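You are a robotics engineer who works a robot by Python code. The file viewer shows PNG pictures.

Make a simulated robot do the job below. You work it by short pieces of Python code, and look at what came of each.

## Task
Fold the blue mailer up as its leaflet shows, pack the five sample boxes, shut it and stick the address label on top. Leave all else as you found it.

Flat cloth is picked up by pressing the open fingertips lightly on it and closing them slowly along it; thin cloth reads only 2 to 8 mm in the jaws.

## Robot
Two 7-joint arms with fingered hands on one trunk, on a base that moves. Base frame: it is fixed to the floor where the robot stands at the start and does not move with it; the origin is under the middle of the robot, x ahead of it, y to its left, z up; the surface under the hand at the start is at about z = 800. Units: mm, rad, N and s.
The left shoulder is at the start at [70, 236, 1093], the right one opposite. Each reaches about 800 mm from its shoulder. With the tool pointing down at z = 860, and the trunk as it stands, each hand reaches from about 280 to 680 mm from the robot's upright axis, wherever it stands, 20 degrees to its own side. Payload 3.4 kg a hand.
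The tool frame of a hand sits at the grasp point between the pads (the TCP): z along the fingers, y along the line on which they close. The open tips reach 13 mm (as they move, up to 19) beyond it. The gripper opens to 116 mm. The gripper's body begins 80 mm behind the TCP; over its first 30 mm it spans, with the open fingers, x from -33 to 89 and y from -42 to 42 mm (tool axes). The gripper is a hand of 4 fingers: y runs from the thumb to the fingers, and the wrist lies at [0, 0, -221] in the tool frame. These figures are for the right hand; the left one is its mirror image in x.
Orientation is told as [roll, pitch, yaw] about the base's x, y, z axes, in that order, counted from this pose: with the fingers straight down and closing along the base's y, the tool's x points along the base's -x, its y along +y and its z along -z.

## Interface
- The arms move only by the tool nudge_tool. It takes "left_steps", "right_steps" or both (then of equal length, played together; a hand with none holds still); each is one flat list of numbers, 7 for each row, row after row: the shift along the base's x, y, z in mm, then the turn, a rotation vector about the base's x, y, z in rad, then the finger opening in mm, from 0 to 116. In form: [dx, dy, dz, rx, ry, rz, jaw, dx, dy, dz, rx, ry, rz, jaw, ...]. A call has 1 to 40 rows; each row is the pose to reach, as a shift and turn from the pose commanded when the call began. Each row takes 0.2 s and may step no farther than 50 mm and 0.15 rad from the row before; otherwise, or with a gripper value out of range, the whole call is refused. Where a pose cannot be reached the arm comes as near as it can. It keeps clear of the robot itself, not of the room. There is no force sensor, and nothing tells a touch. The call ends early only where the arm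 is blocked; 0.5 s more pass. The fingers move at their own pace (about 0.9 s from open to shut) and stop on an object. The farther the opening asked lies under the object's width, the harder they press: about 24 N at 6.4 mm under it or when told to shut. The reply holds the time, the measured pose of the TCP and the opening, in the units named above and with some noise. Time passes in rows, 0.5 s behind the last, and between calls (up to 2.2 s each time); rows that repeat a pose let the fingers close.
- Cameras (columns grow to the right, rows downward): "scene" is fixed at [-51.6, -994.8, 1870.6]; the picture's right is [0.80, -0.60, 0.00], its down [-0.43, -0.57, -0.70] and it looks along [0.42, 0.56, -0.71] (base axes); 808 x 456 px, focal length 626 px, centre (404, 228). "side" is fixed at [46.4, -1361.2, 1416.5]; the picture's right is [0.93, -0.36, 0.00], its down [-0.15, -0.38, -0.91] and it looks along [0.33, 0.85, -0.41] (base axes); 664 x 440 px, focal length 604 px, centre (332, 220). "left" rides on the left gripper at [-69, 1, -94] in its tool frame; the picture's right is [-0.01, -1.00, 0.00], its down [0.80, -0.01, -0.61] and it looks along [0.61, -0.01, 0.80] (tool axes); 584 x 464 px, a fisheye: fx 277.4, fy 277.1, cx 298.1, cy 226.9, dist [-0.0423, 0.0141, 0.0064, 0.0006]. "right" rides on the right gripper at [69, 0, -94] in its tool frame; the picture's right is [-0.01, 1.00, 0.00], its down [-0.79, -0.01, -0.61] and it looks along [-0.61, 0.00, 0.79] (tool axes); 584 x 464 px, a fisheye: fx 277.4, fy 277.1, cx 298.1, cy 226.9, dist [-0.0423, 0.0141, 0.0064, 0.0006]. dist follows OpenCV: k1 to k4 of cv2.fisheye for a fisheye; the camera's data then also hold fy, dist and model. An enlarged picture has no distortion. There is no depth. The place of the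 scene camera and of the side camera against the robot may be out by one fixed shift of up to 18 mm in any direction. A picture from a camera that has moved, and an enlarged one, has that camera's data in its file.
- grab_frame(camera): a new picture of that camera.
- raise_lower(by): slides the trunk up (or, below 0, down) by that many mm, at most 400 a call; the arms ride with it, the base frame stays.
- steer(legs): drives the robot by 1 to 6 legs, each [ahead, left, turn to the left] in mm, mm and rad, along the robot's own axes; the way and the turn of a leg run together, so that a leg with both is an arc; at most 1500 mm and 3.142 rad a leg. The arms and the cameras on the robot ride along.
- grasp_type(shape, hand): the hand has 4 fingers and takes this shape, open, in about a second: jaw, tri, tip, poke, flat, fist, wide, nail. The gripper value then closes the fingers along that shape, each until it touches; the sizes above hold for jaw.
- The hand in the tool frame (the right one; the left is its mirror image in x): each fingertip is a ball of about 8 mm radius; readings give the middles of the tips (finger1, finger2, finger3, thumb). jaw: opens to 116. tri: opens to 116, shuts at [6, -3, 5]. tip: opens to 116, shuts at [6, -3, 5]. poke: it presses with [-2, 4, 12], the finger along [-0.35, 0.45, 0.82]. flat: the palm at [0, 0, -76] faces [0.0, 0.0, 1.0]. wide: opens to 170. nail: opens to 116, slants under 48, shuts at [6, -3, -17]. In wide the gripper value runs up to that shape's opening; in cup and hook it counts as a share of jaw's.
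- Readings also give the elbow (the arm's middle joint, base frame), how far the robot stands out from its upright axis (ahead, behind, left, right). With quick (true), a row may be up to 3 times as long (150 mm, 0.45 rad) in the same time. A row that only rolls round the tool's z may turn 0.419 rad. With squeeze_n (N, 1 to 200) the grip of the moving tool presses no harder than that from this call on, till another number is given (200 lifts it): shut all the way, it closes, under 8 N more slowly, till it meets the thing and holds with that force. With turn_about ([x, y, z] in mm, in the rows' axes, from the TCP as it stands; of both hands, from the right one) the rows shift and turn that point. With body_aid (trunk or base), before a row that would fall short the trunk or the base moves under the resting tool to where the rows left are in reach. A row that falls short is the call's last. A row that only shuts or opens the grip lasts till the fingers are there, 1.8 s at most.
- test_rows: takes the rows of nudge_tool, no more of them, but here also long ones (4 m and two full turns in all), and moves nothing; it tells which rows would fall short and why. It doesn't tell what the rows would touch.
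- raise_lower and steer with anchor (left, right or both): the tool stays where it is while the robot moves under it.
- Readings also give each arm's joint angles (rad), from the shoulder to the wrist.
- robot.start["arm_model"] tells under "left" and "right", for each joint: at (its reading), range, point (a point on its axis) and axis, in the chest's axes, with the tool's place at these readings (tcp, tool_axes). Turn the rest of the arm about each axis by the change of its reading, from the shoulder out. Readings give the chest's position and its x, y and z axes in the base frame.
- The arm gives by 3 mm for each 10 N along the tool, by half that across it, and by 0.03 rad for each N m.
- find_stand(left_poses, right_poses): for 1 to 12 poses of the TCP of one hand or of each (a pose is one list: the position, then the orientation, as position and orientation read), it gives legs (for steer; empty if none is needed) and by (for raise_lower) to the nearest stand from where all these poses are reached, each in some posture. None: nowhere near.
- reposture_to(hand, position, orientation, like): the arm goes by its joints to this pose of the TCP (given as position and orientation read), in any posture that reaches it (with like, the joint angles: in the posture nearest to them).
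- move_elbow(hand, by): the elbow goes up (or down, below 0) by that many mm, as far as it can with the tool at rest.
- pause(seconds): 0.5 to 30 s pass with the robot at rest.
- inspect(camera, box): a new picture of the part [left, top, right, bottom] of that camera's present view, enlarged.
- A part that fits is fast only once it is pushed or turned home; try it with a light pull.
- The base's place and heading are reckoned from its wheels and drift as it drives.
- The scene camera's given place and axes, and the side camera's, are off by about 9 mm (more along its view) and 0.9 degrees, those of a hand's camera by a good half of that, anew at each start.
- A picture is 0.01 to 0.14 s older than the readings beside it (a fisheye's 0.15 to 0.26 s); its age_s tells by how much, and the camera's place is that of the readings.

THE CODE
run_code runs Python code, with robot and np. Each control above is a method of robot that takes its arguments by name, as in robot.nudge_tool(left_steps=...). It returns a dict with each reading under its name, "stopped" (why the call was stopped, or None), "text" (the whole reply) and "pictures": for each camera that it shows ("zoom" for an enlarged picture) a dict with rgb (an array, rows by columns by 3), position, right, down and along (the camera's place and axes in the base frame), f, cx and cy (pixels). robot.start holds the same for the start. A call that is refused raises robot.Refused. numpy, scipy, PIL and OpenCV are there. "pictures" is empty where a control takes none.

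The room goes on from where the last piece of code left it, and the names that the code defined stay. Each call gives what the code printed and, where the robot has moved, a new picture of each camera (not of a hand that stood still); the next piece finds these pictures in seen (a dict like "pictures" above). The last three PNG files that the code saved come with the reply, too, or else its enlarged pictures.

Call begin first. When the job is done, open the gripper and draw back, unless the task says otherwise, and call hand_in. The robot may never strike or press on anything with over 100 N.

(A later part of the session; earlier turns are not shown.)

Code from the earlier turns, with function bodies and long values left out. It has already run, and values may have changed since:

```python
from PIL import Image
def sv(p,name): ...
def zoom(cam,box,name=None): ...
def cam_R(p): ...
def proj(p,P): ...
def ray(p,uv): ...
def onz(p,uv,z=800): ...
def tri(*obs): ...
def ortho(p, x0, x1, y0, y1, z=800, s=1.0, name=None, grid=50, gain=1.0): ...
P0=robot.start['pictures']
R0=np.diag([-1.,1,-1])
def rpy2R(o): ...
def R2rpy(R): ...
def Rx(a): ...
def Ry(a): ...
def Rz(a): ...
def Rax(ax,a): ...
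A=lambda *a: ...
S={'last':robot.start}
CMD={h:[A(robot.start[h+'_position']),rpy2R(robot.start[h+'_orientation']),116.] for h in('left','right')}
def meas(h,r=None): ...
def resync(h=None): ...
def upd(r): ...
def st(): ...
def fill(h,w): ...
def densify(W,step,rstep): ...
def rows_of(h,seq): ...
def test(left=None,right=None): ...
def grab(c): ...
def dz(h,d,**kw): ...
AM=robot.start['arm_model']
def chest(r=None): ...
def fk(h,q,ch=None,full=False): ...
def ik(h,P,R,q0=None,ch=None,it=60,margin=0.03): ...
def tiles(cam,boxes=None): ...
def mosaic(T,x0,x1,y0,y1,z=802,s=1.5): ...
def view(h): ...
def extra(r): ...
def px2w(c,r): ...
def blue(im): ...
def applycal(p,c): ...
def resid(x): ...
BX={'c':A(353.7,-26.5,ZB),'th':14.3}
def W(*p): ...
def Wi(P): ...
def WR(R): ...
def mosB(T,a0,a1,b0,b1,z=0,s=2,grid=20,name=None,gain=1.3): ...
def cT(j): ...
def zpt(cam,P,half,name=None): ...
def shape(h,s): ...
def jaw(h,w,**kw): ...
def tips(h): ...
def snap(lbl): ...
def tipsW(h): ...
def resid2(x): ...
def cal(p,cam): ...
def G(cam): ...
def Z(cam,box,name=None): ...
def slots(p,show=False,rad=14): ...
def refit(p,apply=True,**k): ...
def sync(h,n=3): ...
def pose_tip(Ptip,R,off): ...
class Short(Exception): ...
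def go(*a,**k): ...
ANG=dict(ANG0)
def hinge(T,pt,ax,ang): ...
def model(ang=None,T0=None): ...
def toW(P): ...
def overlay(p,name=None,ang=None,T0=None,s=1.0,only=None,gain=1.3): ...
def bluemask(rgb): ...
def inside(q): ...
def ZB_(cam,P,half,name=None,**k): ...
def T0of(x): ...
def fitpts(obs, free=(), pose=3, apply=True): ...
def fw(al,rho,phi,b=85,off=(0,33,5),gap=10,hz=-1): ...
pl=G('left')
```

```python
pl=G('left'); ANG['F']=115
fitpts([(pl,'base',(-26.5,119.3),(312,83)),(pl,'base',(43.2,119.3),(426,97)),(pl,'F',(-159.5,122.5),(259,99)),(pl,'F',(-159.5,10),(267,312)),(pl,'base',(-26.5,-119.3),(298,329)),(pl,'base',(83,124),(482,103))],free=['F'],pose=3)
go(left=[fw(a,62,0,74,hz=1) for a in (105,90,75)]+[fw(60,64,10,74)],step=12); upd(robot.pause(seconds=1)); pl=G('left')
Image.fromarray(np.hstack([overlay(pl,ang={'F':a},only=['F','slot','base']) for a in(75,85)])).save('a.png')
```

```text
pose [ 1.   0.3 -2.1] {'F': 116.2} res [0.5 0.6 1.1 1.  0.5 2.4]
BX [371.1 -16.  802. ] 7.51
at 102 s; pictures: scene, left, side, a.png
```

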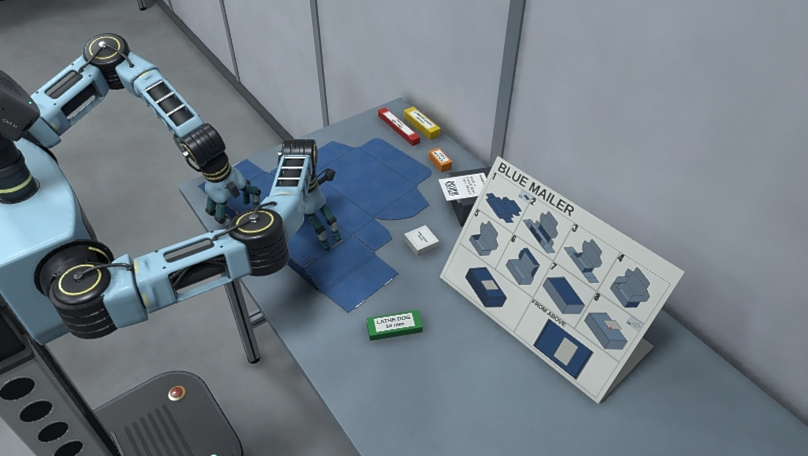

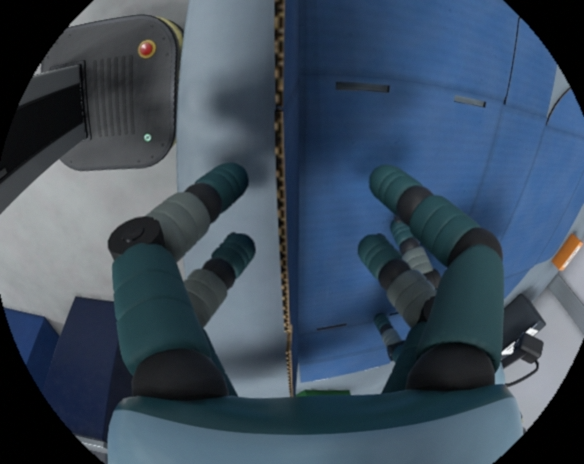

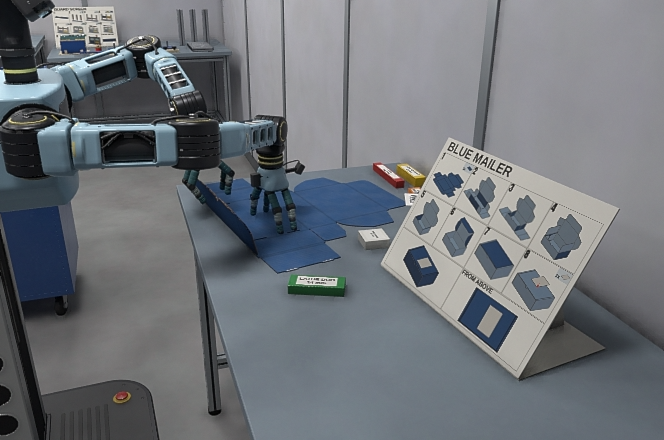

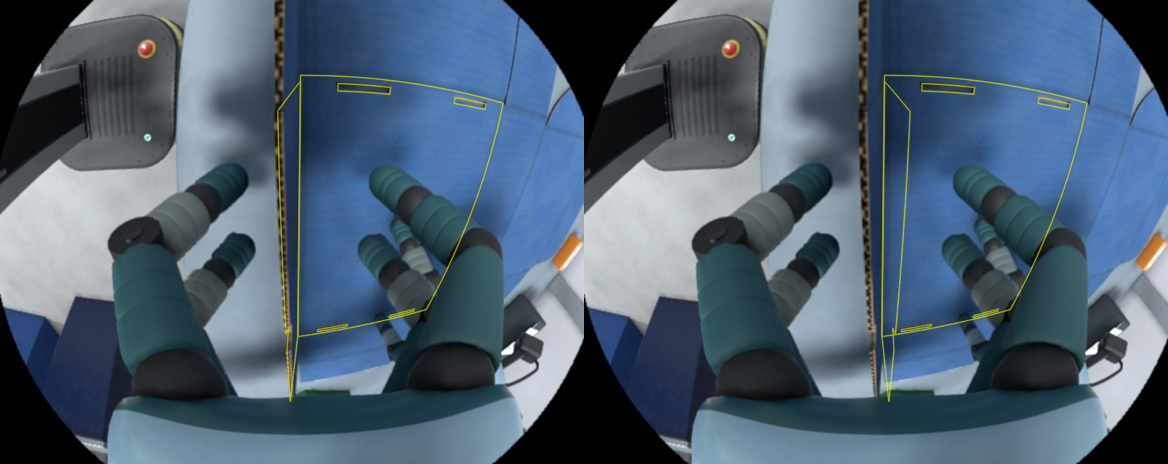

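```python
go(left=[fw(a,62,0,76,hz=1) for a in range(75,136,10)]+[fw(137,62,0,76,hz=1)],step=12); st(); pl1=G('left'); 
go(left=[fw(a,62,0,76,hz=1) for a in (120,105,90,75)],step=12); upd(robot.pause(seconds=1)); pl=G('left')
Image.fromarray(np.hstack([overlay(pl1,ang={'F':135},only=['F','slot','base']),overlay(pl,ang={'F':90},only=['F','slot','base'])])).save('a.png')
```

```text
left [350.7  56.3 859.4] rpy [-0.1  0.2 98.1] w 50.5 err [-0.5 -1.8  1.8] [-0.2 -0.1  0.6] q [ 1.74  0.37 -1.83  1.48 -1.4   1.39  1.22] elb [ 182.  309. 1128.]
right [397.5 -55.2 813.3] rpy [   0.     0.2 -165.8] w 115.7 err [0.4 0.4 3.8] [ 0.1 -0.2 -0.1] q [ 1.56  0.24 -1.74  1.17 -1.52  1.4  -0.9 ] elb [ 190. -275. 1082.]
t 103.9 base [-150.8, -5.7, -0.002] chest z 1092.3 stopped None
at 107 s; pictures: scene, left, side, a.png
```

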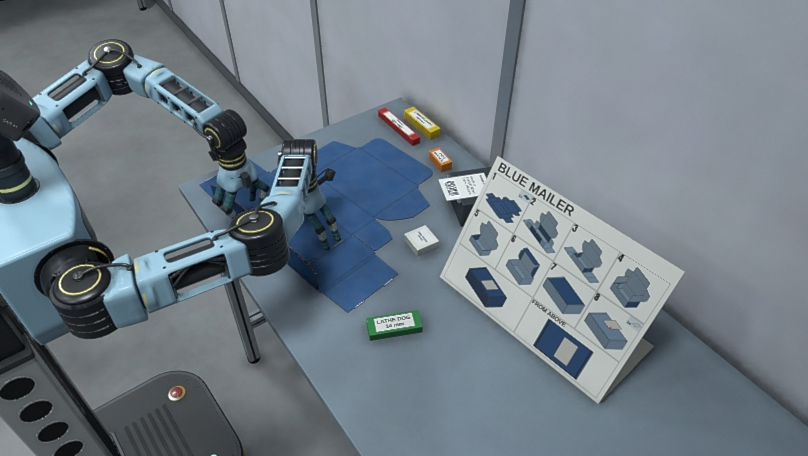

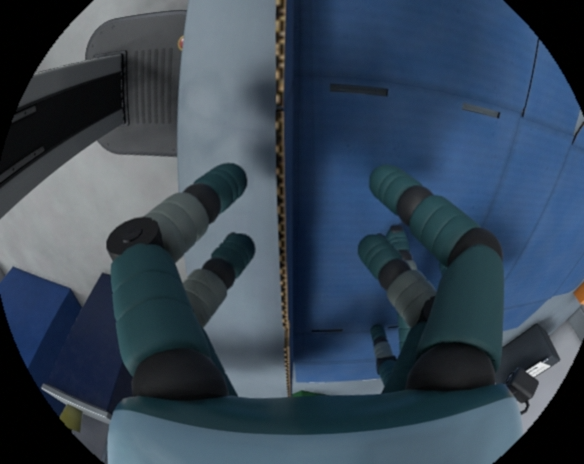

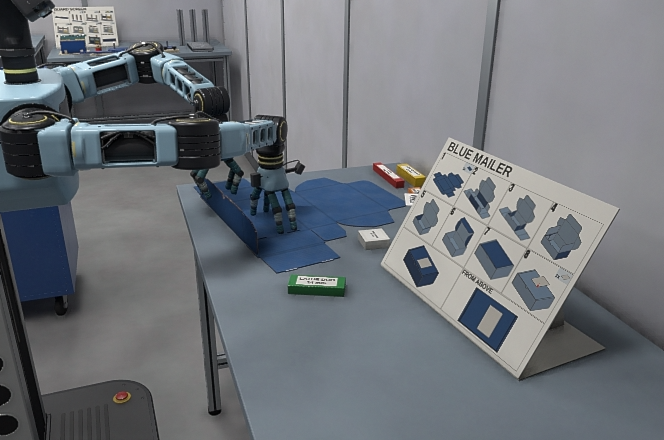

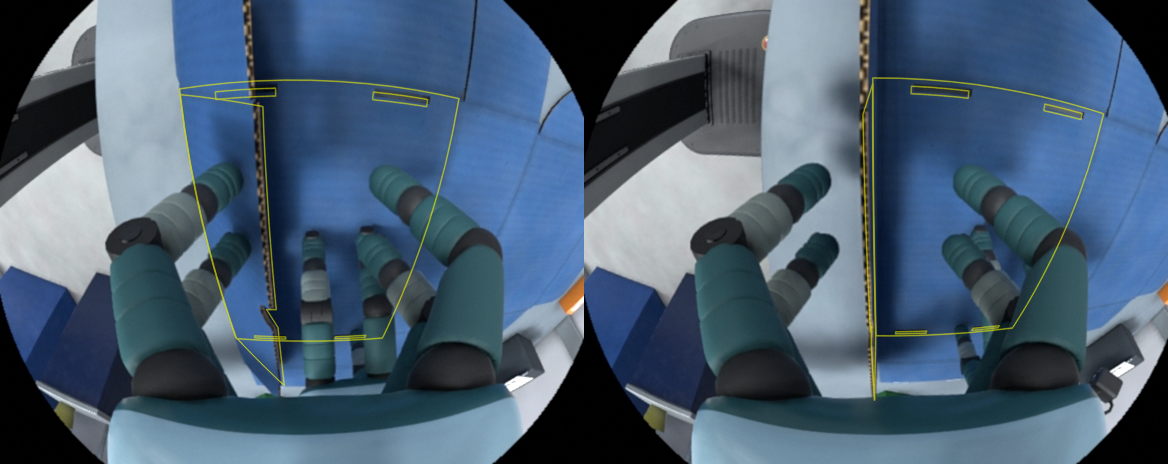

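```python
ANG['F']=89; BX['c']=W(1,0.5,0)
dz('left',(0,0,70)); go(left=[(W(-75,255,80),WR(Rz(90)@R0))]); shape('left','nail'); jaw('left',40); sync('left'); print(tips('left'))
go(left=[(W(-75,255,20),WR(Ry(-8)@Rz(90)@R0))])
pl=G('left'); uv=proj(pl,tipsW('left')[0]); print(uv)
zoom('left',[int(uv[0]-50),int(uv[1]-40),int(uv[0]+50),int(uv[1]+60)],'a.png')
zpt('side',tipsW('left')[1],22,'b.png')
```

```text
[[-19.5  26.2 -15.9]
 [ 19.6  25.4 -16.4]
 [ 18.7 -25.6 -16.3]
 [-18.1 -25.8 -15.8]]
[225.76273871 193.32321975]
at 116 s; pictures: scene, left, side, a.png, b.png
```

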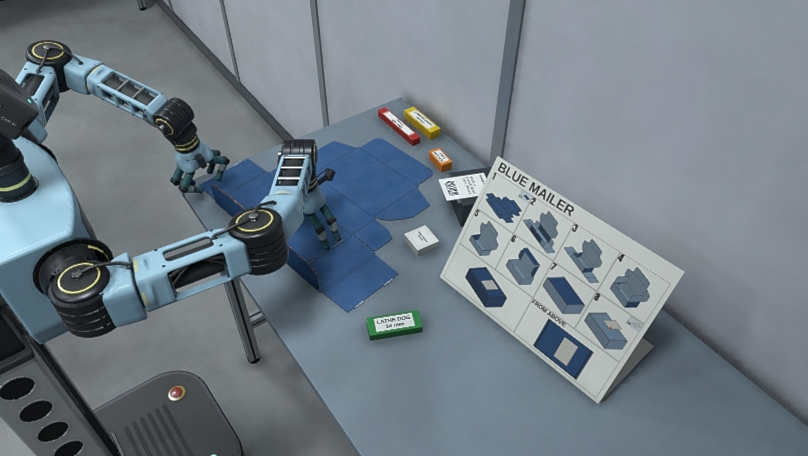

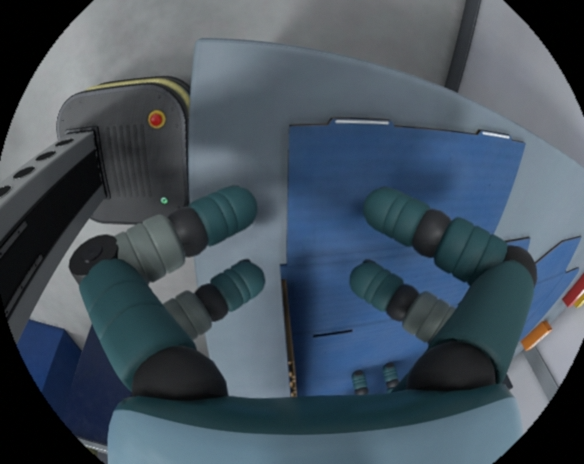

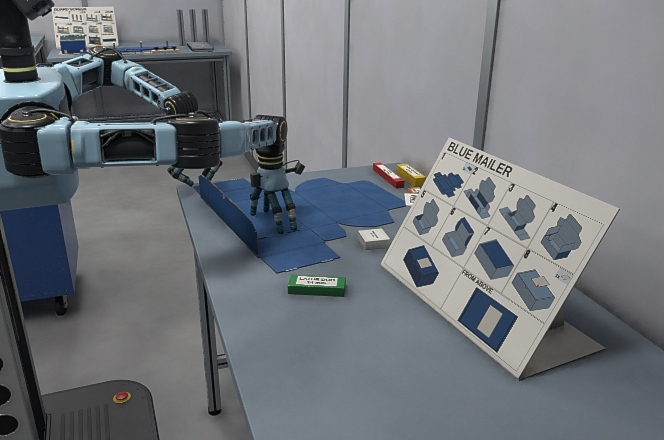

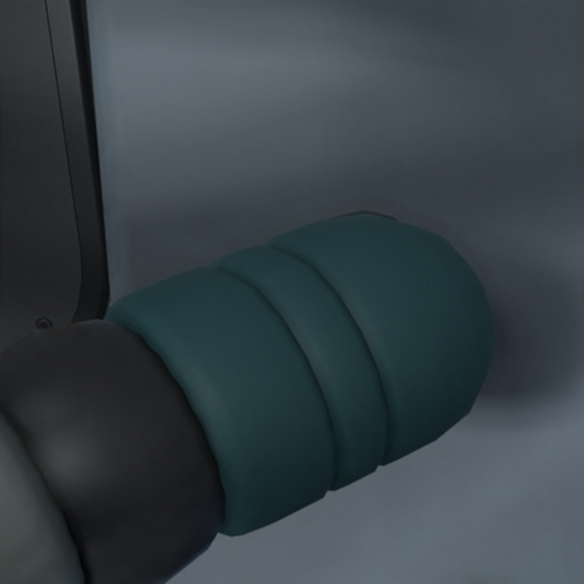

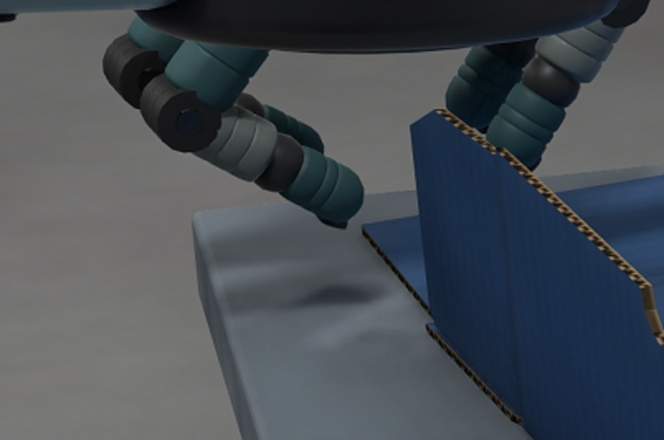

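```python
Rn=WR(Ry(-6)@Rz(90)@R0); offn=(0,25.8,-16.1)
def npose(a,z,b=255): return (pose_tip(W(a,b,z),Rn,offn),Rn)
go(left=[npose(-93,14)],step=8)
for z in(10,8.5,7,5.5,4):
    go(left=[npose(-93,z)]); print(z,np.round([Wi(t) for t in tipsW('left')[:2]],1).tolist(),np.round(meas('left')[0]-CMD['left'][0],1),tips('left')[:2,2])
go(left=[npose(-80,4.5)],step=2); print(np.round([Wi(t) for t in tipsW('left')[:2]],1).tolist(),np.round(meas('left')[0]-CMD['left'][0],1),tips('left')[:2])
zpt('side',tipsW('left')[1],22,'a.png')
go(left=[npose(-78,18)],step=2); zpt('side',tipsW('left')[1],22,'b.png')
```

```text
10 [[-92.5, 274.0, 10.0], [-91.7, 234.9, 10.4]] [ 0.9 -0.4  0.1] [-15.9 -16.4]
8.5 [[-92.0, 275.6, 9.2], [-91.4, 236.5, 9.6]] [1.1 1.2 0.8] [-15.9 -16.4]
7 [[-92.2, 275.5, 7.8], [-91.6, 236.4, 8.2]] [0.9 1.1 0.9] [-15.9 -16.4]
5.5 [[-92.8, 274.6, 8.1], [-92.1, 235.5, 8.6]] [0.5 0.1 2.7] [-15.9 -16.4]
4 [[-92.7, 274.4, 8.2], [-92.0, 235.3, 8.7]] [0.6 0.  4.3] [-15.9 -16.4]
[[-82.1, 274.0, 7.4], [-81.6, 236.5, 6.1]] [-0.9  0.1  3.3] [[-18.7  27.3 -15.6]
 [ 18.8  26.7 -14.3]]
at 124 s; pictures: scene, left, side, a.png, b.png
```

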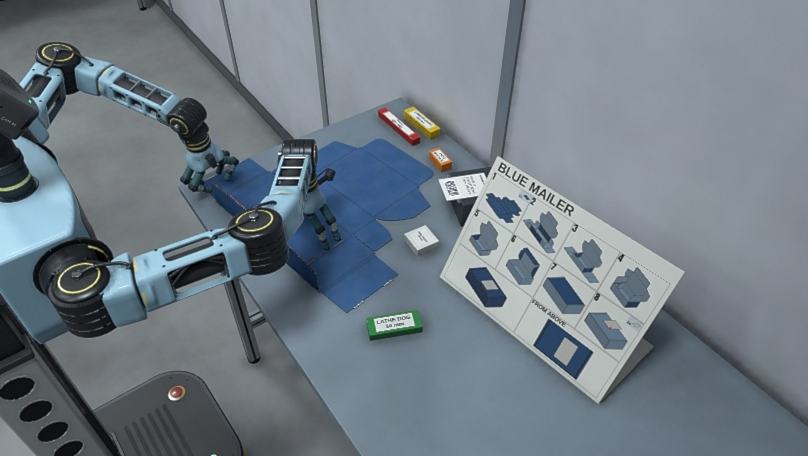

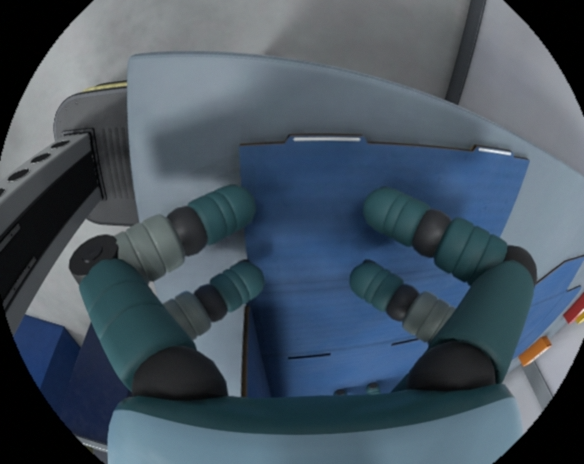

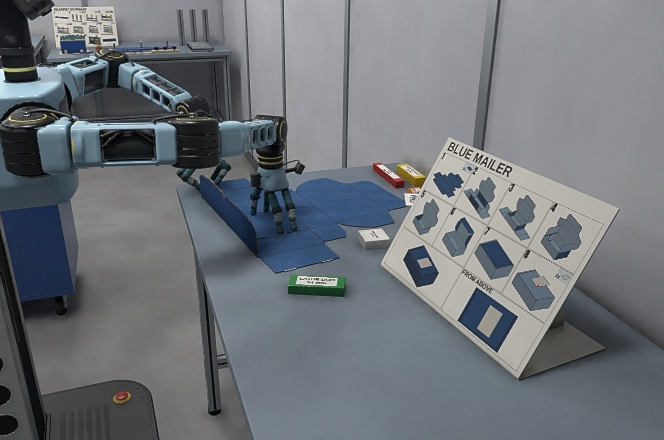

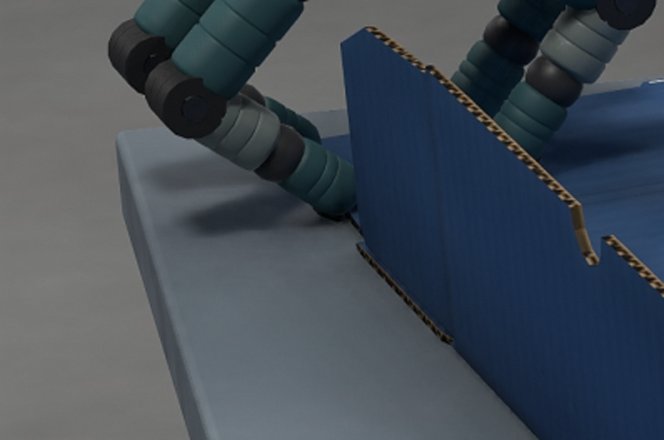

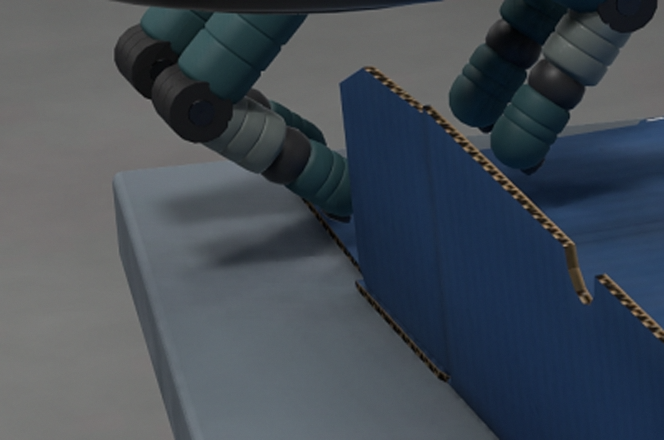

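```python
pl=G('left'); Image.fromarray(np.hstack([overlay(pl),overlay(pl,ang={'sL':5})])).save('a.png')
ZB_('scene',W(-40,250,10),30,'b.png')
```

```text
at 124 s; pictures: a.png, b.png
```

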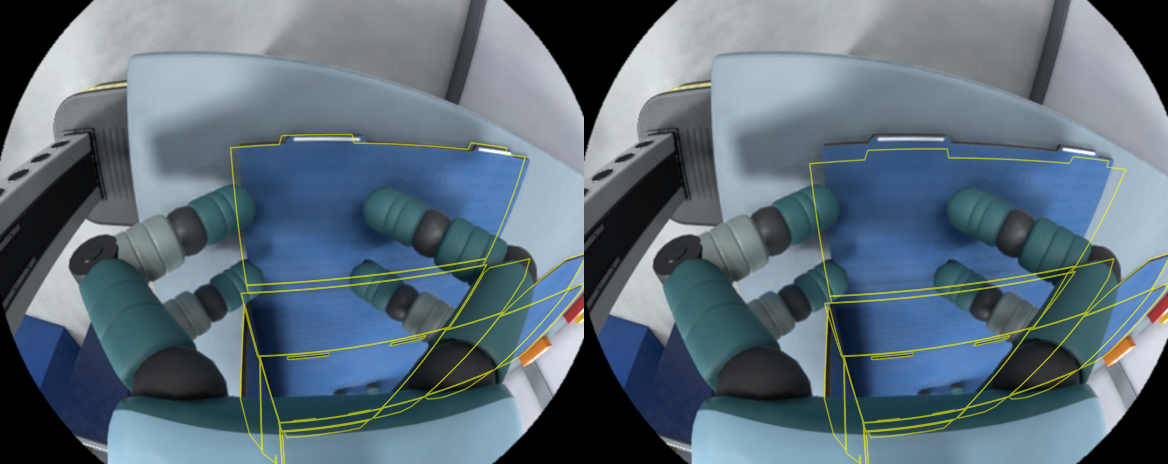

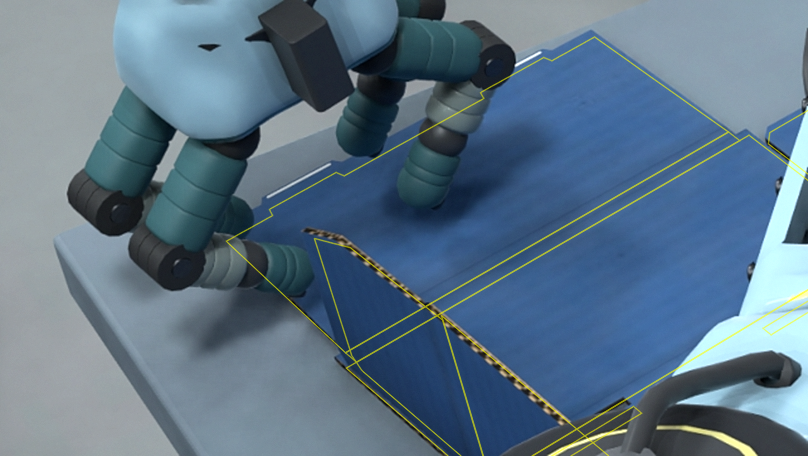

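```python
go(left=[(W(-75,255,110),)]); shape('left','jaw')
ps=cal(grab('side'),'side'); print('cabinet wheel',onz(ps,(62,314),0),'table leg',onz(ps,(214,414),0))
for uv in [(177,185),(300,174),(372,166),(200,265),(250,420)]: print(uv,np.round(onz(ps,uv,800)))
sav=dict(BX); BX.update(c=A(0,0,800),th=0)
mosB(cT(3)+cT(0)+cT(1),180,800,220,330,s=1.5,name='a.png',grid=20); BX.update(sav)
p=cal(P0['left'],'left')
for uv in [(98,223),(60,400),(200,345)]: print(np.round(onz(p,uv,60)))
```

```text
cabinet wheel [-241.44103057 1081.4921982     0.        ] table leg [241.61837121 232.47567759   0.        ]
(177, 185) [213. 307. 800.]
(300, 174) [576. 265. 800.]
(372, 166) [812. 252. 800.]
(200, 265) [ 186. -209.  800.]
(250, 420) [ 168. -712.  800.]
[-181. 1347.   60.]
[-12402.  13495.     60.]
[-1552.   974.    60.]
at 127 s; pictures: scene, left, side, a.png
```

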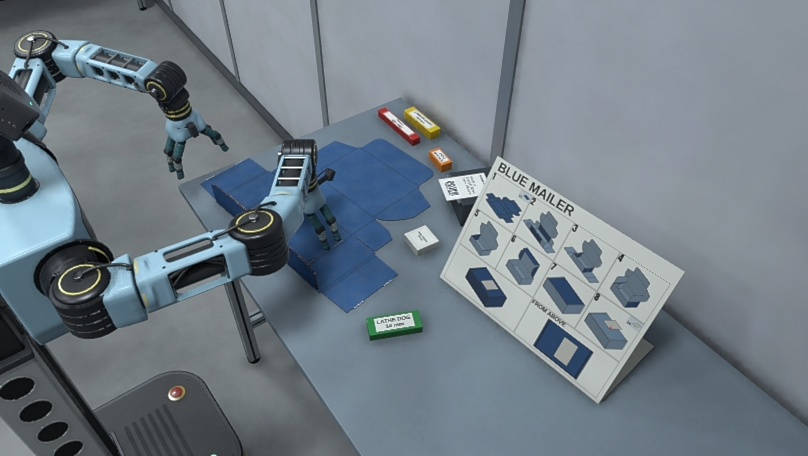

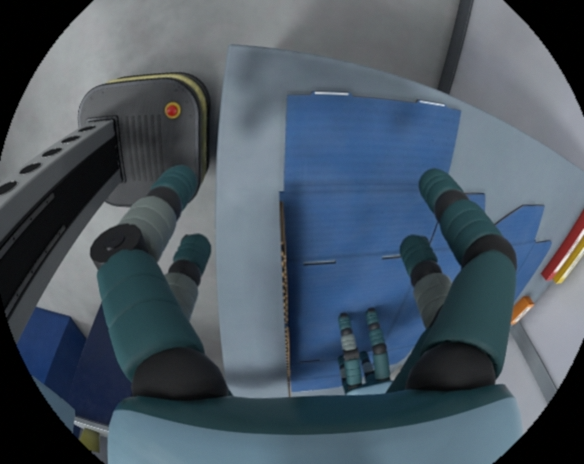

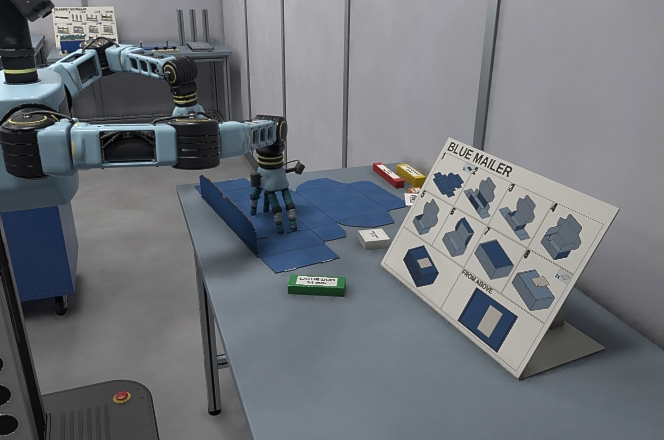

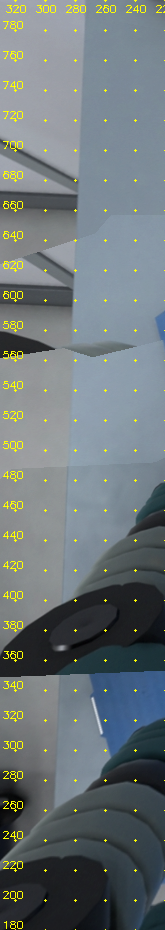

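```python
go(right=[(W(35,-45,130),)]); go(right=[(W(0,-300,140),)])
go(left=[(W(-82,10,140),WR(Rz(90)@R0),50)]); refit(G('left'))
go(left=[(W(-83,10,100),WR(Rz(90)@R0),50),(W(-83,10,52),)],step=20); st()
overlay(G('left'),'a.png')
```

```text
slots 2 shift [0.6 3.6] turn -1.17 res 0.0
BX [372.1 -11.7 802. ] 6.34
left [291.2 -11.9 853.3] rpy [ 0.2 -0.2 96.3] w 49.6 err [ 2.7 -0.9 -0.7] [ 0.2  0.2 -0. ] q [ 1.75  0.23 -1.82  1.6  -1.4   1.37  1.44] elb [ 184.  269. 1135.]
right [ 414.  -313.2  940.7] rpy [-1.000e-01  1.000e-01 -1.656e+02] w 115.5 err [ 2.8 -0.4 -1.3] [ 0.1 -0.  -0. ] q [ 1.78  0.8  -1.66  1.24 -1.45  1.66 -1.38] elb [ 123. -414. 1131.]
t 136.2 base [-150.8, -5.7, -0.002] chest z 1091.7 stopped None
at 136 s; pictures: scene, right, left, side, a.png
```

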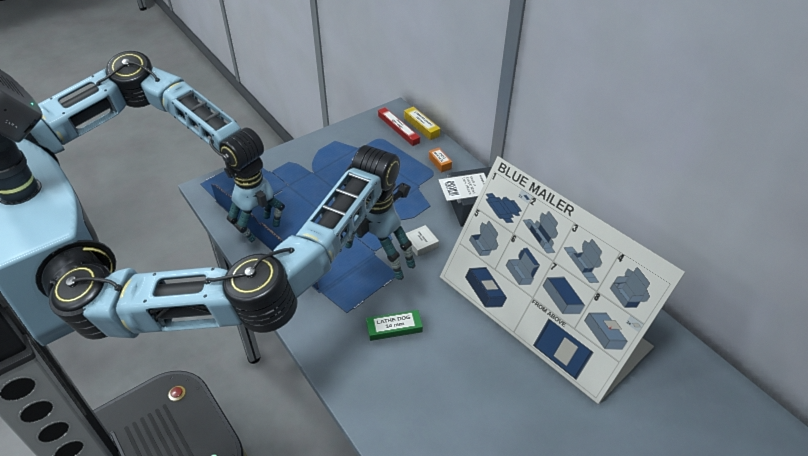

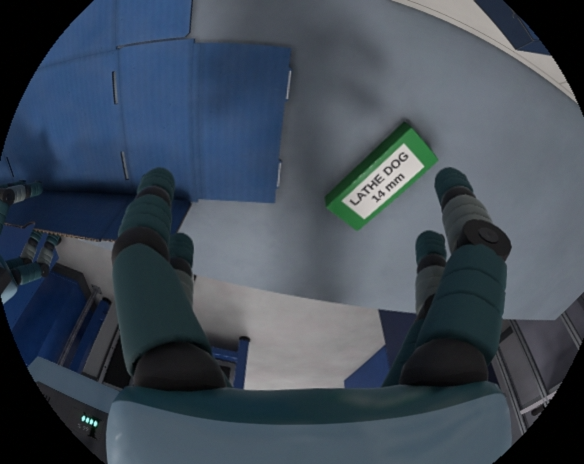

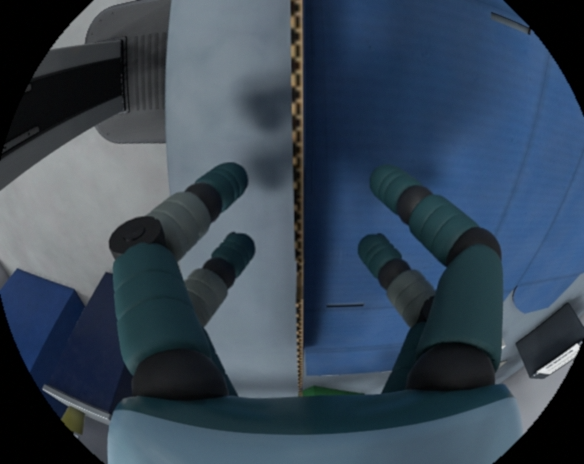

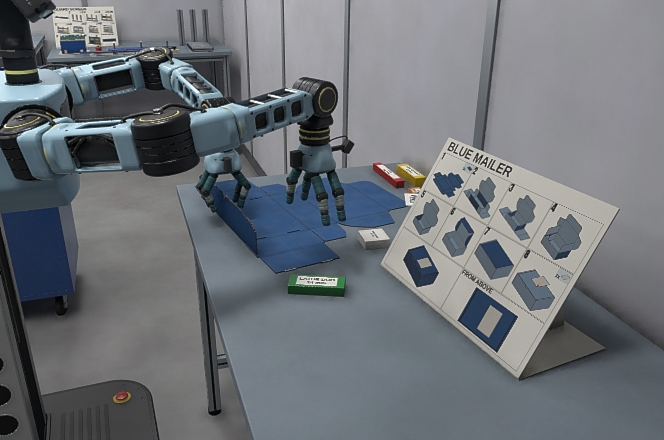

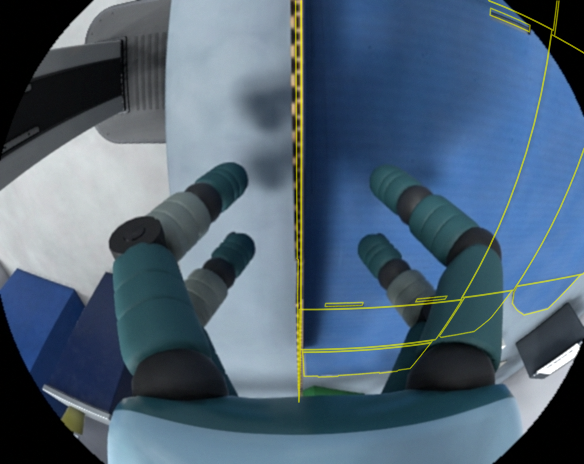

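```python
def carry(h,c,th,n=6,step=15,lift=0):
    p=Wi(CMD[h][0]); R=Rz(-BX['th'])@CMD[h][1]; c0=BX['c'].copy(); t0=BX['th']; c=A(c[0],c[1],c0[2]); w=[]
    for t in np.linspace(0,1,n+1)[1:]:
        BX['c']=c0*(1-t)+c*t; BX['th']=t0*(1-t)+th*t; w.append((W(*p)+A(0,0,lift),WR(R)))
    go(**{h:w},step=step,rstep=0.05)
jaw('left',0,squeeze_n=14); print(S['last']['left_width'],tips('left'))
dz('left',(0,0,1.5))
carry('left',(335,197),-2.5); st(); overlay(G('left'),'a.png')
```

```text
0.1 [[-19.3   8.4   3.5]
 [ 19.9   8.2   4. ]
 [ 19.2  -5.6   4.5]
 [-19.1  -3.3   3.9]]
left [253.4 210.9 857.5] rpy [ 0.3 -0.1 87.5] w 0.1 err [0.9 0.3 2. ] [ 0.1  0.3 -0. ] q [ 1.88  1.03 -1.96  2.12 -1.5   1.39  1.01] elb [  78.  458. 1133.]
right [ 414.  -312.1  942.4] rpy [-1.000e-01  1.000e-01 -1.656e+02] w 115.5 err [2.8 0.7 0.4] [ 0.1 -0.  -0. ] q [ 1.78  0.8  -1.66  1.24 -1.45  1.66 -1.39] elb [ 126. -413. 1132.]
t 143.7 base [-150.8, -5.7, -0.002] chest z 1092.5 stopped None
at 144 s; pictures: scene, left, side, a.png
```

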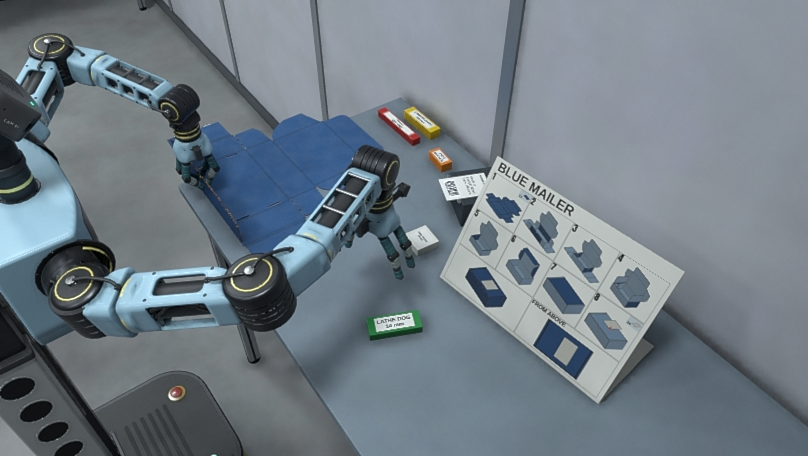

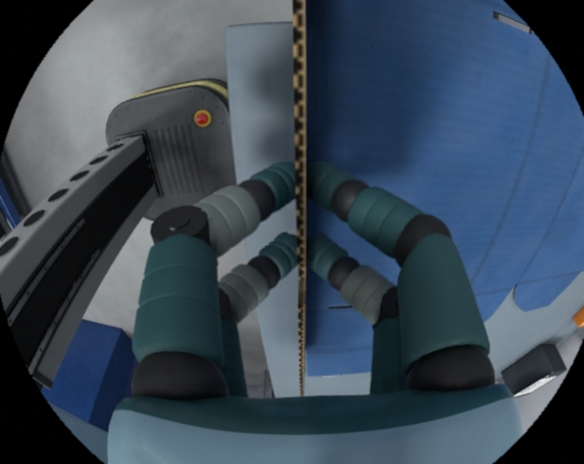

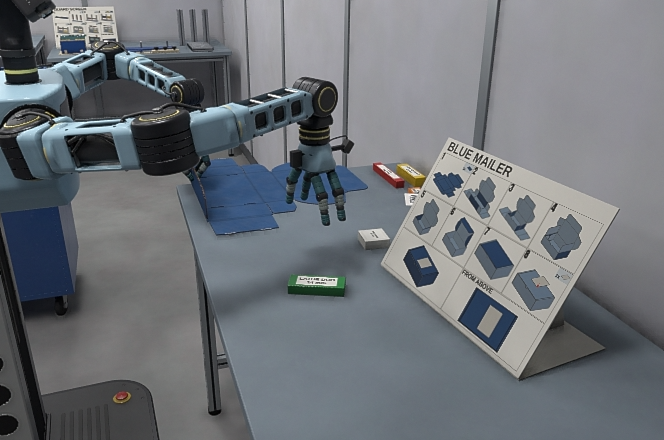

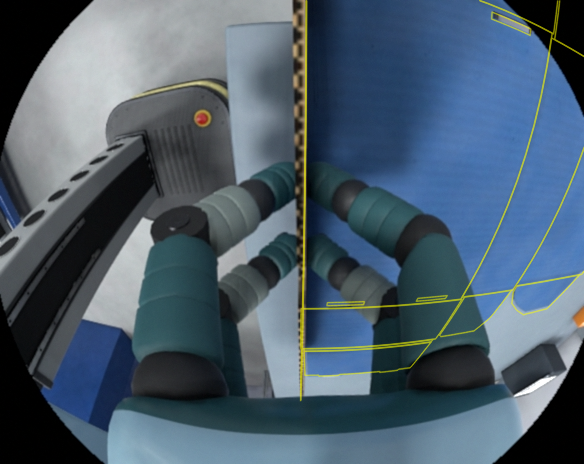

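```python
dz('left',(0,0,-1.5)); jaw('left',50); dz('left',(0,0,110))
go(right=[((250,-250,980),)])
r=upd(robot.steer(legs=[[70,205,0]])); print(extra(r)); sync('left'); sync('right'); st()
def bw(al,rho=105,b=115,gap=11,off=(0,33,5),hz=0):
    r=A(np.cos(np.radians(al)),0,np.sin(np.radians(al))); n=A(np.sin(np.radians(al)),0,-np.cos(np.radians(al)))
    R=WR(Ry(-al)@Rx(-90)@R0); return (pose_tip(W(*(A(81.5,b,hz)+rho*r+gap*n)),R,off),R)
def pl2(P,R): return [float(x) for x in list(P)+list(R2rpy(R))]
rng=np.random.default_rng(0)
def iks(h,P,R,ch=None,n=25):
    rg=np.array(AM[h]['range']); out=[]
    for i in range(n):
        q,e=ik(h,P,R,rg[:,0]+(rg[:,1]-rg[:,0])*rng.uniform(0.1,0.9,7),ch)
        if e<0.01: out.append((q,fk(h,q,ch,True)[2][3]))
    return out
for dzz in(0,-120):
  c,C=chest(); ch=(c+A(0,0,dzz),C)
  for al in(0,135):
    print(dzz,al)
    for q,e in iks('left',*bw(al),ch=ch,n=10)[:5]: print('  ',np.round(q,2),np.round(e))
```

```text
[]
left [324.6 419.  962.9] rpy [ 0.1  0.  87.4] w 49.7 err [-0.1 -0.1  0. ] [ 0. -0. -0.] q [ 2.05  1.03 -1.81  2.06 -1.27  1.61  0.96] elb [ 139.  662. 1163.]
right [320.9 -44.3 979.1] rpy [-1.000e-01  1.000e-01 -1.655e+02] w 115.5 err [ 0. -0.  0.] [-0.  0. -0.] q [ 1.9   1.15 -1.59  2.06 -1.31  1.75 -0.88] elb [ 125. -268. 1138.]
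t 154.0 base [-84.2, 201.3, 0.003] chest z 1094.0 stopped None
0 0
0 135
   [ 1.54  0.99 -2.31  1.65 -2.75 -1.1  -1.65] [ 156.  659. 1070.]
   [ 1.53  1.   -2.29  1.65 -2.76 -1.1  -1.65] [ 155.  660. 1069.]
   [ 0.08  0.28  0.06  1.65  1.86 -1.65 -0.61] [ 39. 519. 835.]
   [ 0.1   0.57 -0.18  1.65  2.13 -1.42 -0.72] [ 40. 584. 864.]
   [ 1.42  1.05 -2.13  1.65  0.27  1.08  1.57] [ 143.  666. 1054.]
-120 0
   [ 1.05  0.08  0.29  0.5  -1.8   1.83 -1.61] [239. 472. 863.]
   [ 1.52  0.01  2.54  0.49 -1.05 -1.89  1.1 ] [261. 461. 935.]
   [ 1.41  0.39 -1.98  0.49 -2.78 -1.55  1.22] [247. 522. 919.]
   [ 1.42  0.39 -2.04  0.49 -2.72 -1.56  1.21] [248. 521. 921.]
   [ 1.06  0.26 -0.4   0.49 -1.1   1.67 -1.63] [236. 501. 867.]
-120 135
   [ 1.03  1.26 -1.31  1.9  -0.11  0.98  2.13] [ 87. 694. 924.]
   [-1.12  2.01  0.67  1.9  -2.76 -1.03 -1.4 ] [ 118.  682. 1011.]
   [ 0.29 -0.07  0.35  1.9   1.64 -1.96 -0.16] [ 93. 432. 719.]
   [ 0.29 -0.08  0.36  1.9   1.64 -1.97 -0.16] [ 94. 429. 720.]
   [ 0.45  1.1  -0.6   1.9  -0.46  1.05  2.41] [ 71. 678. 859.]
at 154 s; pictures: scene, right, left, side
```

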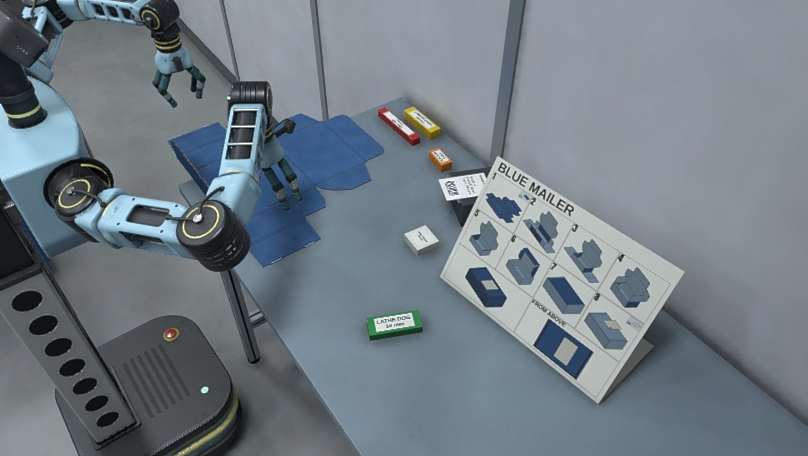

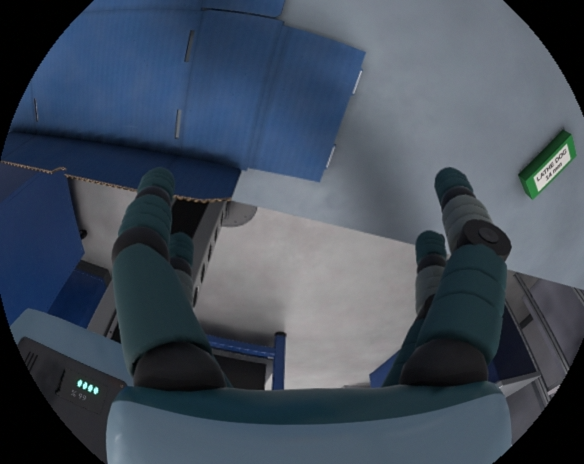

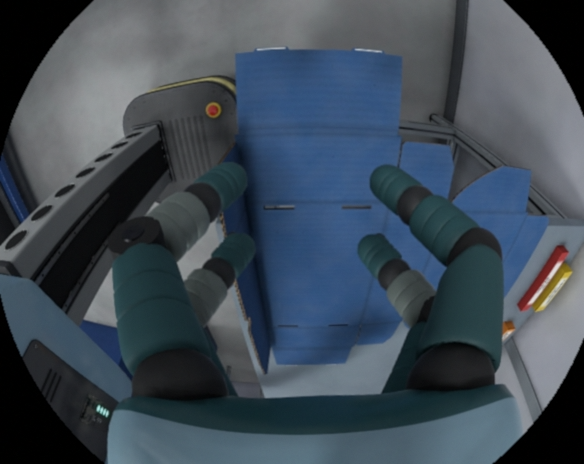

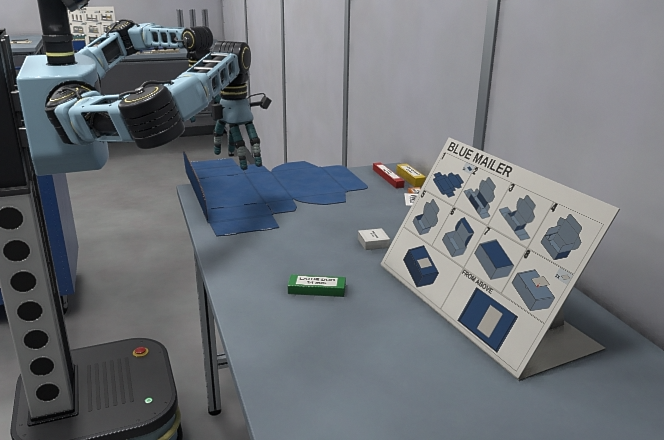

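```python
def bw(al,rho=130,b=113,gap=11,off=(0,-33,5),hz=0,roll=None):
    r=A(np.cos(np.radians(al)),0,np.sin(np.radians(al))); n=A(np.sin(np.radians(al)),0,-np.cos(np.radians(al)))
    R=WR(Ry(-(al if roll is None else roll))@Rx(-90)@Rz(180)@R0); return (pose_tip(W(*(A(81.5,b,hz)+rho*r+gap*n)),R,off),R)
refit(G('right'))
go(right=[(W(0,-200,110),WR(Rz(180)@R0))])
go(left=[(W(60,260,150),WR(Rx(-30)@Rz(135)@R0)),(W(100,270,130),WR(Rx(-70)@Rz(180)@R0))])
r=upd(robot.steer(legs=[[28,0,0]])); print(extra(r)); r=upd(robot.raise_lower(by=-110,anchor='both')); print(extra(r)); sync('left'); sync('right'); st()
refit(G('right'))
r=test(left=[bw(0,b=230,gap=-40),bw(0,b=230,gap=18),bw(0,gap=18)]+[bw(a) for a in(20,45,70,90,115,140)])
```

```text
slots 2 shift [2. 3.] turn 0.75 res 0.0
BX [337.1 199.9 802. ] -1.75
[]
[]
left [472.8 466.5 932.1] rpy [ 69.8  -0.2 178.2] w 49.7 err [ 0.   0.  -0.1] [0. 0. 0.] q [ 1.69  1.07 -1.69  1.15 -0.3   1.53  1.6 ] elb [ 174.  666. 1009.]
right [ 3.612e+02 -7.000e-01  9.118e+02] rpy [ 2.000e-01 -1.000e-01  1.784e+02] w 115.5 err [-0. -0.  0.] [0. 0. 0.] q [ 1.94  0.96 -1.54  1.96 -1.25  1.8  -0.51] elb [ 185. -239. 1059.]
t 166.9 base [-51.9, 202.9, -0.002] chest z 992.0 stopped None
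slots 2 shift [-1.  1.] turn 0.14 res 0.1
BX [336.1 200.9 802. ] -1.61
left hand would fall short: row 1, 2, 3 (row 1: the arm is stretched; short by 13.0 mm and 0.035 rad; another posture of the arm reaches the last pose; with body_aid the robot looks for a place from which the rows are in reach)
left fingertips at the last pose, as now bent (base frame): [[301.0, 314.0, 832.0], [272.0, 314.0, 856.0], [314.0, 313.0, 907.0], [343.0, 312.0, 882.0]]
at 167 s; pictures: scene, right, left, side
```

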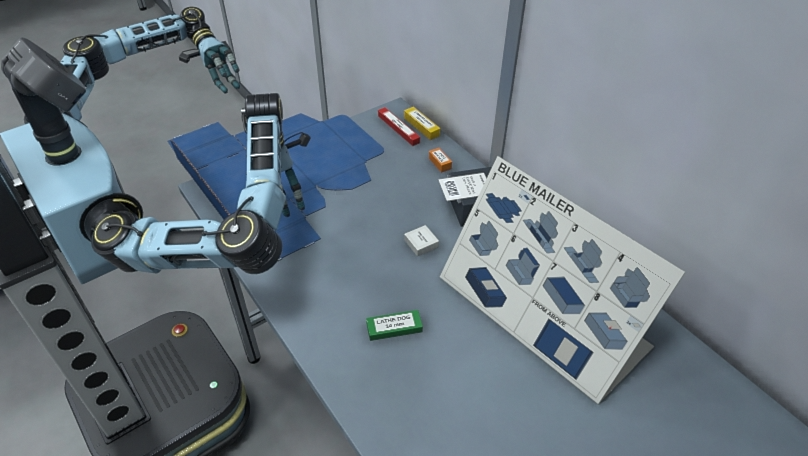

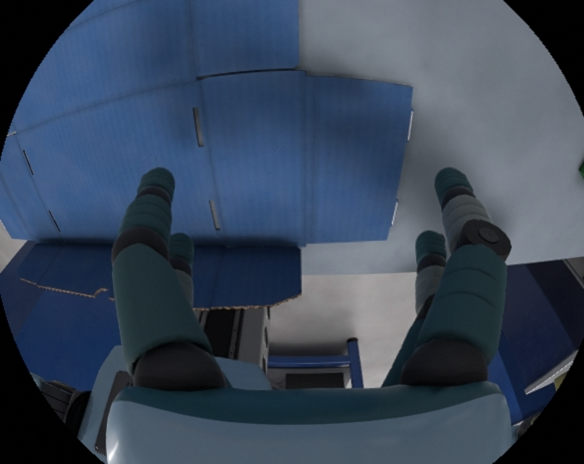

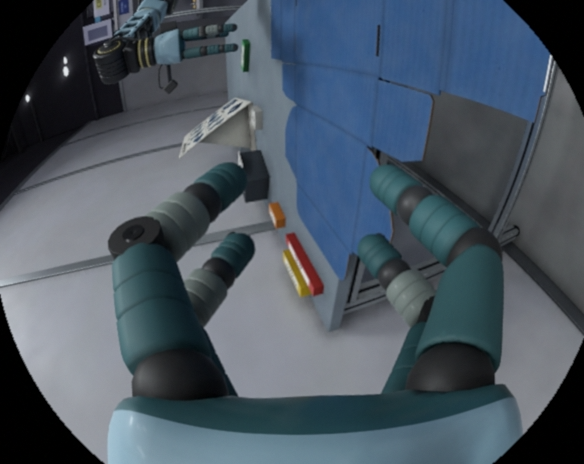

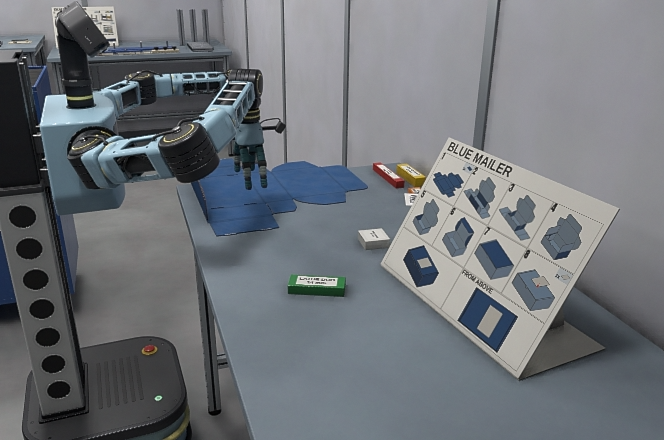

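```python
dz('right',(30,0,15))
r=upd(robot.steer(legs=[[0,90,0],[0,0,-0.26]])); print(extra(r)); sync('left'); sync('right')
go(right=[(W(0,-170,110),WR(Rz(180)@R0))]); refit(G('right'),rad=18); refit(G('right')); st()
r=test(left=[bw(0,118,b=215,gap=-60),bw(0,118,b=215,gap=18),bw(0,118,gap=18)]+[bw(a) for a in(20,45,70,90,115,140)])
```

```text
[]
slots 3 shift [-0.2  2.5] turn 0.07 res 2.7
BX [336.  203.4 802. ] -1.54
slots 3 shift [-0.2 -0. ] turn 0.05 res 2.7
BX [335.8 203.4 802. ] -1.48
left [522.2 416.2 932. ] rpy [ 69.8  -0.2 163.4] w 49.7 err [0. 0. 0.] [-0.  -0.  -0.1] q [ 1.69  1.07 -1.69  1.15 -0.3   1.53  1.6 ] elb [ 283.  688. 1004.]
right [331.2  32.2 910.9] rpy [-2.000e-01  1.000e-01  1.784e+02] w 115.5 err [-0.2  1.2 -1.1] [ 0.2 -0.1  0. ] q [ 1.89  0.78 -1.51  1.82 -1.28  1.78 -0.72] elb [ 108. -164. 1061.]
t 174.0 base [-51.6, 296.9, -0.26] chest z 992.0 stopped None
every row is in reach
left fingertips at the last pose, as now bent (base frame): [[300.0, 317.0, 832.0], [271.0, 318.0, 856.0], [313.0, 316.0, 907.0], [342.0, 316.0, 883.0]]
at 174 s; pictures: scene, right, left, side
```

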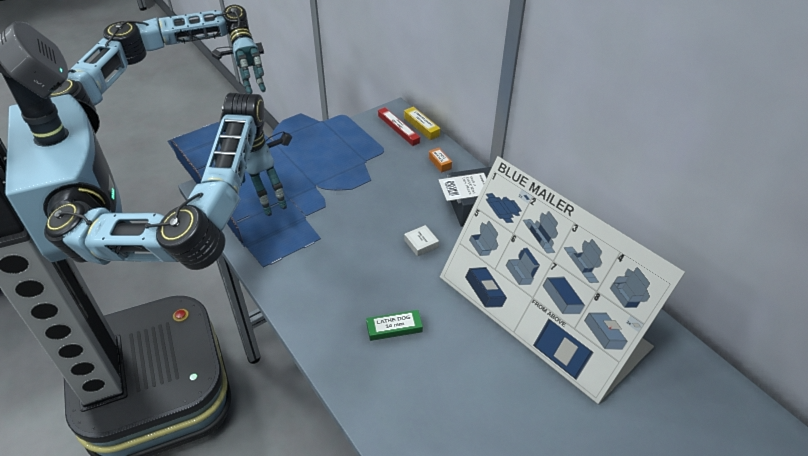

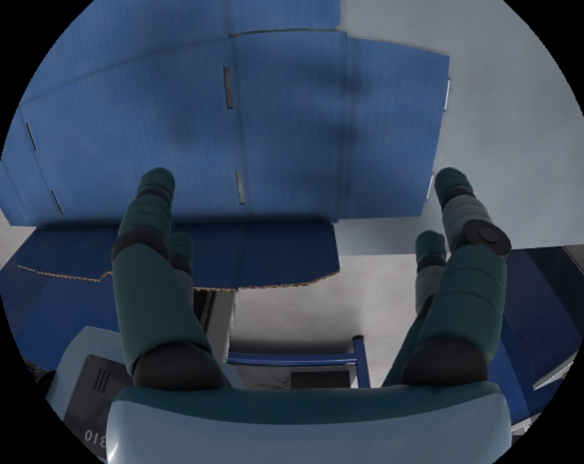

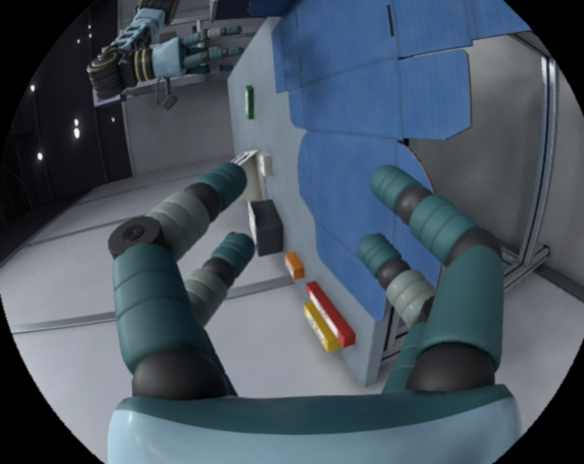

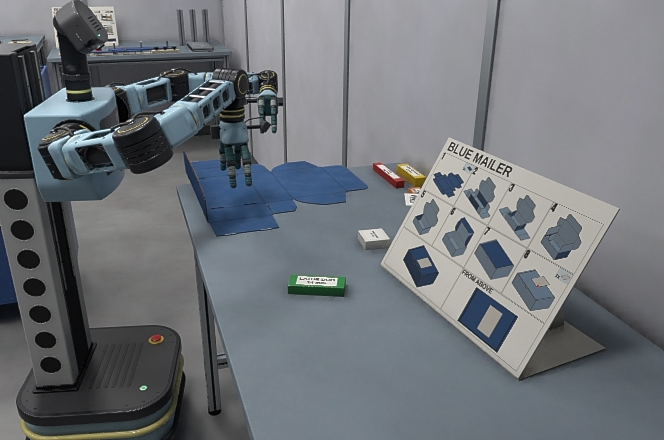

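```python
def press(h,P,R,depth=5,jw=116,h0=35):
    # P in box frame: the point on the surface under the TCP
    go(**{h:[(W(P[0],P[1],P[2]+h0),WR(R),jw)]}); e0=meas(h)[0]-CMD[h][0]
    go(**{h:[(W(P[0],P[1],P[2]+13.3-depth)-A(0,0,e0[2]),)]},step=6); print(h,'pressed by',np.round(meas(h)[0][2]-CMD[h][0][2]-e0[2],1))
go(right=[(W(-35,-10,110),WR(Rz(180)@R0))]); press('right',(-35,-10,0),Rz(180)@R0,6); refit(G('right'))
go(left=[bw(0,118,b=222,gap=-70)]); go(left=[bw(0,118,b=215,gap=22)],step=20); st()
overlay(G('left'),'a.png')
```

```text
right pressed by 3.7
slots 2 shift [-2.5 -1.7] turn -0.26 res 0.6
BX [333.3 201.8 802. ] -1.75
left [540.2 413.9 814.2] rpy [ 90.1   0.  178.1] w 49.7 err [ 0.8 -1.7  1.2] [-0.1  0.  -0.2] q [ 1.21  1.08 -1.62  1.13  0.12  1.31  1.15] elb [272. 697. 936.]
right [300.4 194.  813.2] rpy [ -0.2   0.4 178.4] w 115.4 err [-0.2 -0.3  0.9] [ 0.2 -0.4 -0.2] q [ 1.8   0.39 -1.64  1.94 -1.38  1.51 -0.26] elb [ 180.  -91. 1048.]
t 183.1 base [-51.6, 296.9, -0.258] chest z 991.6 stopped None
at 183 s; pictures: scene, right, left, side, a.png
```

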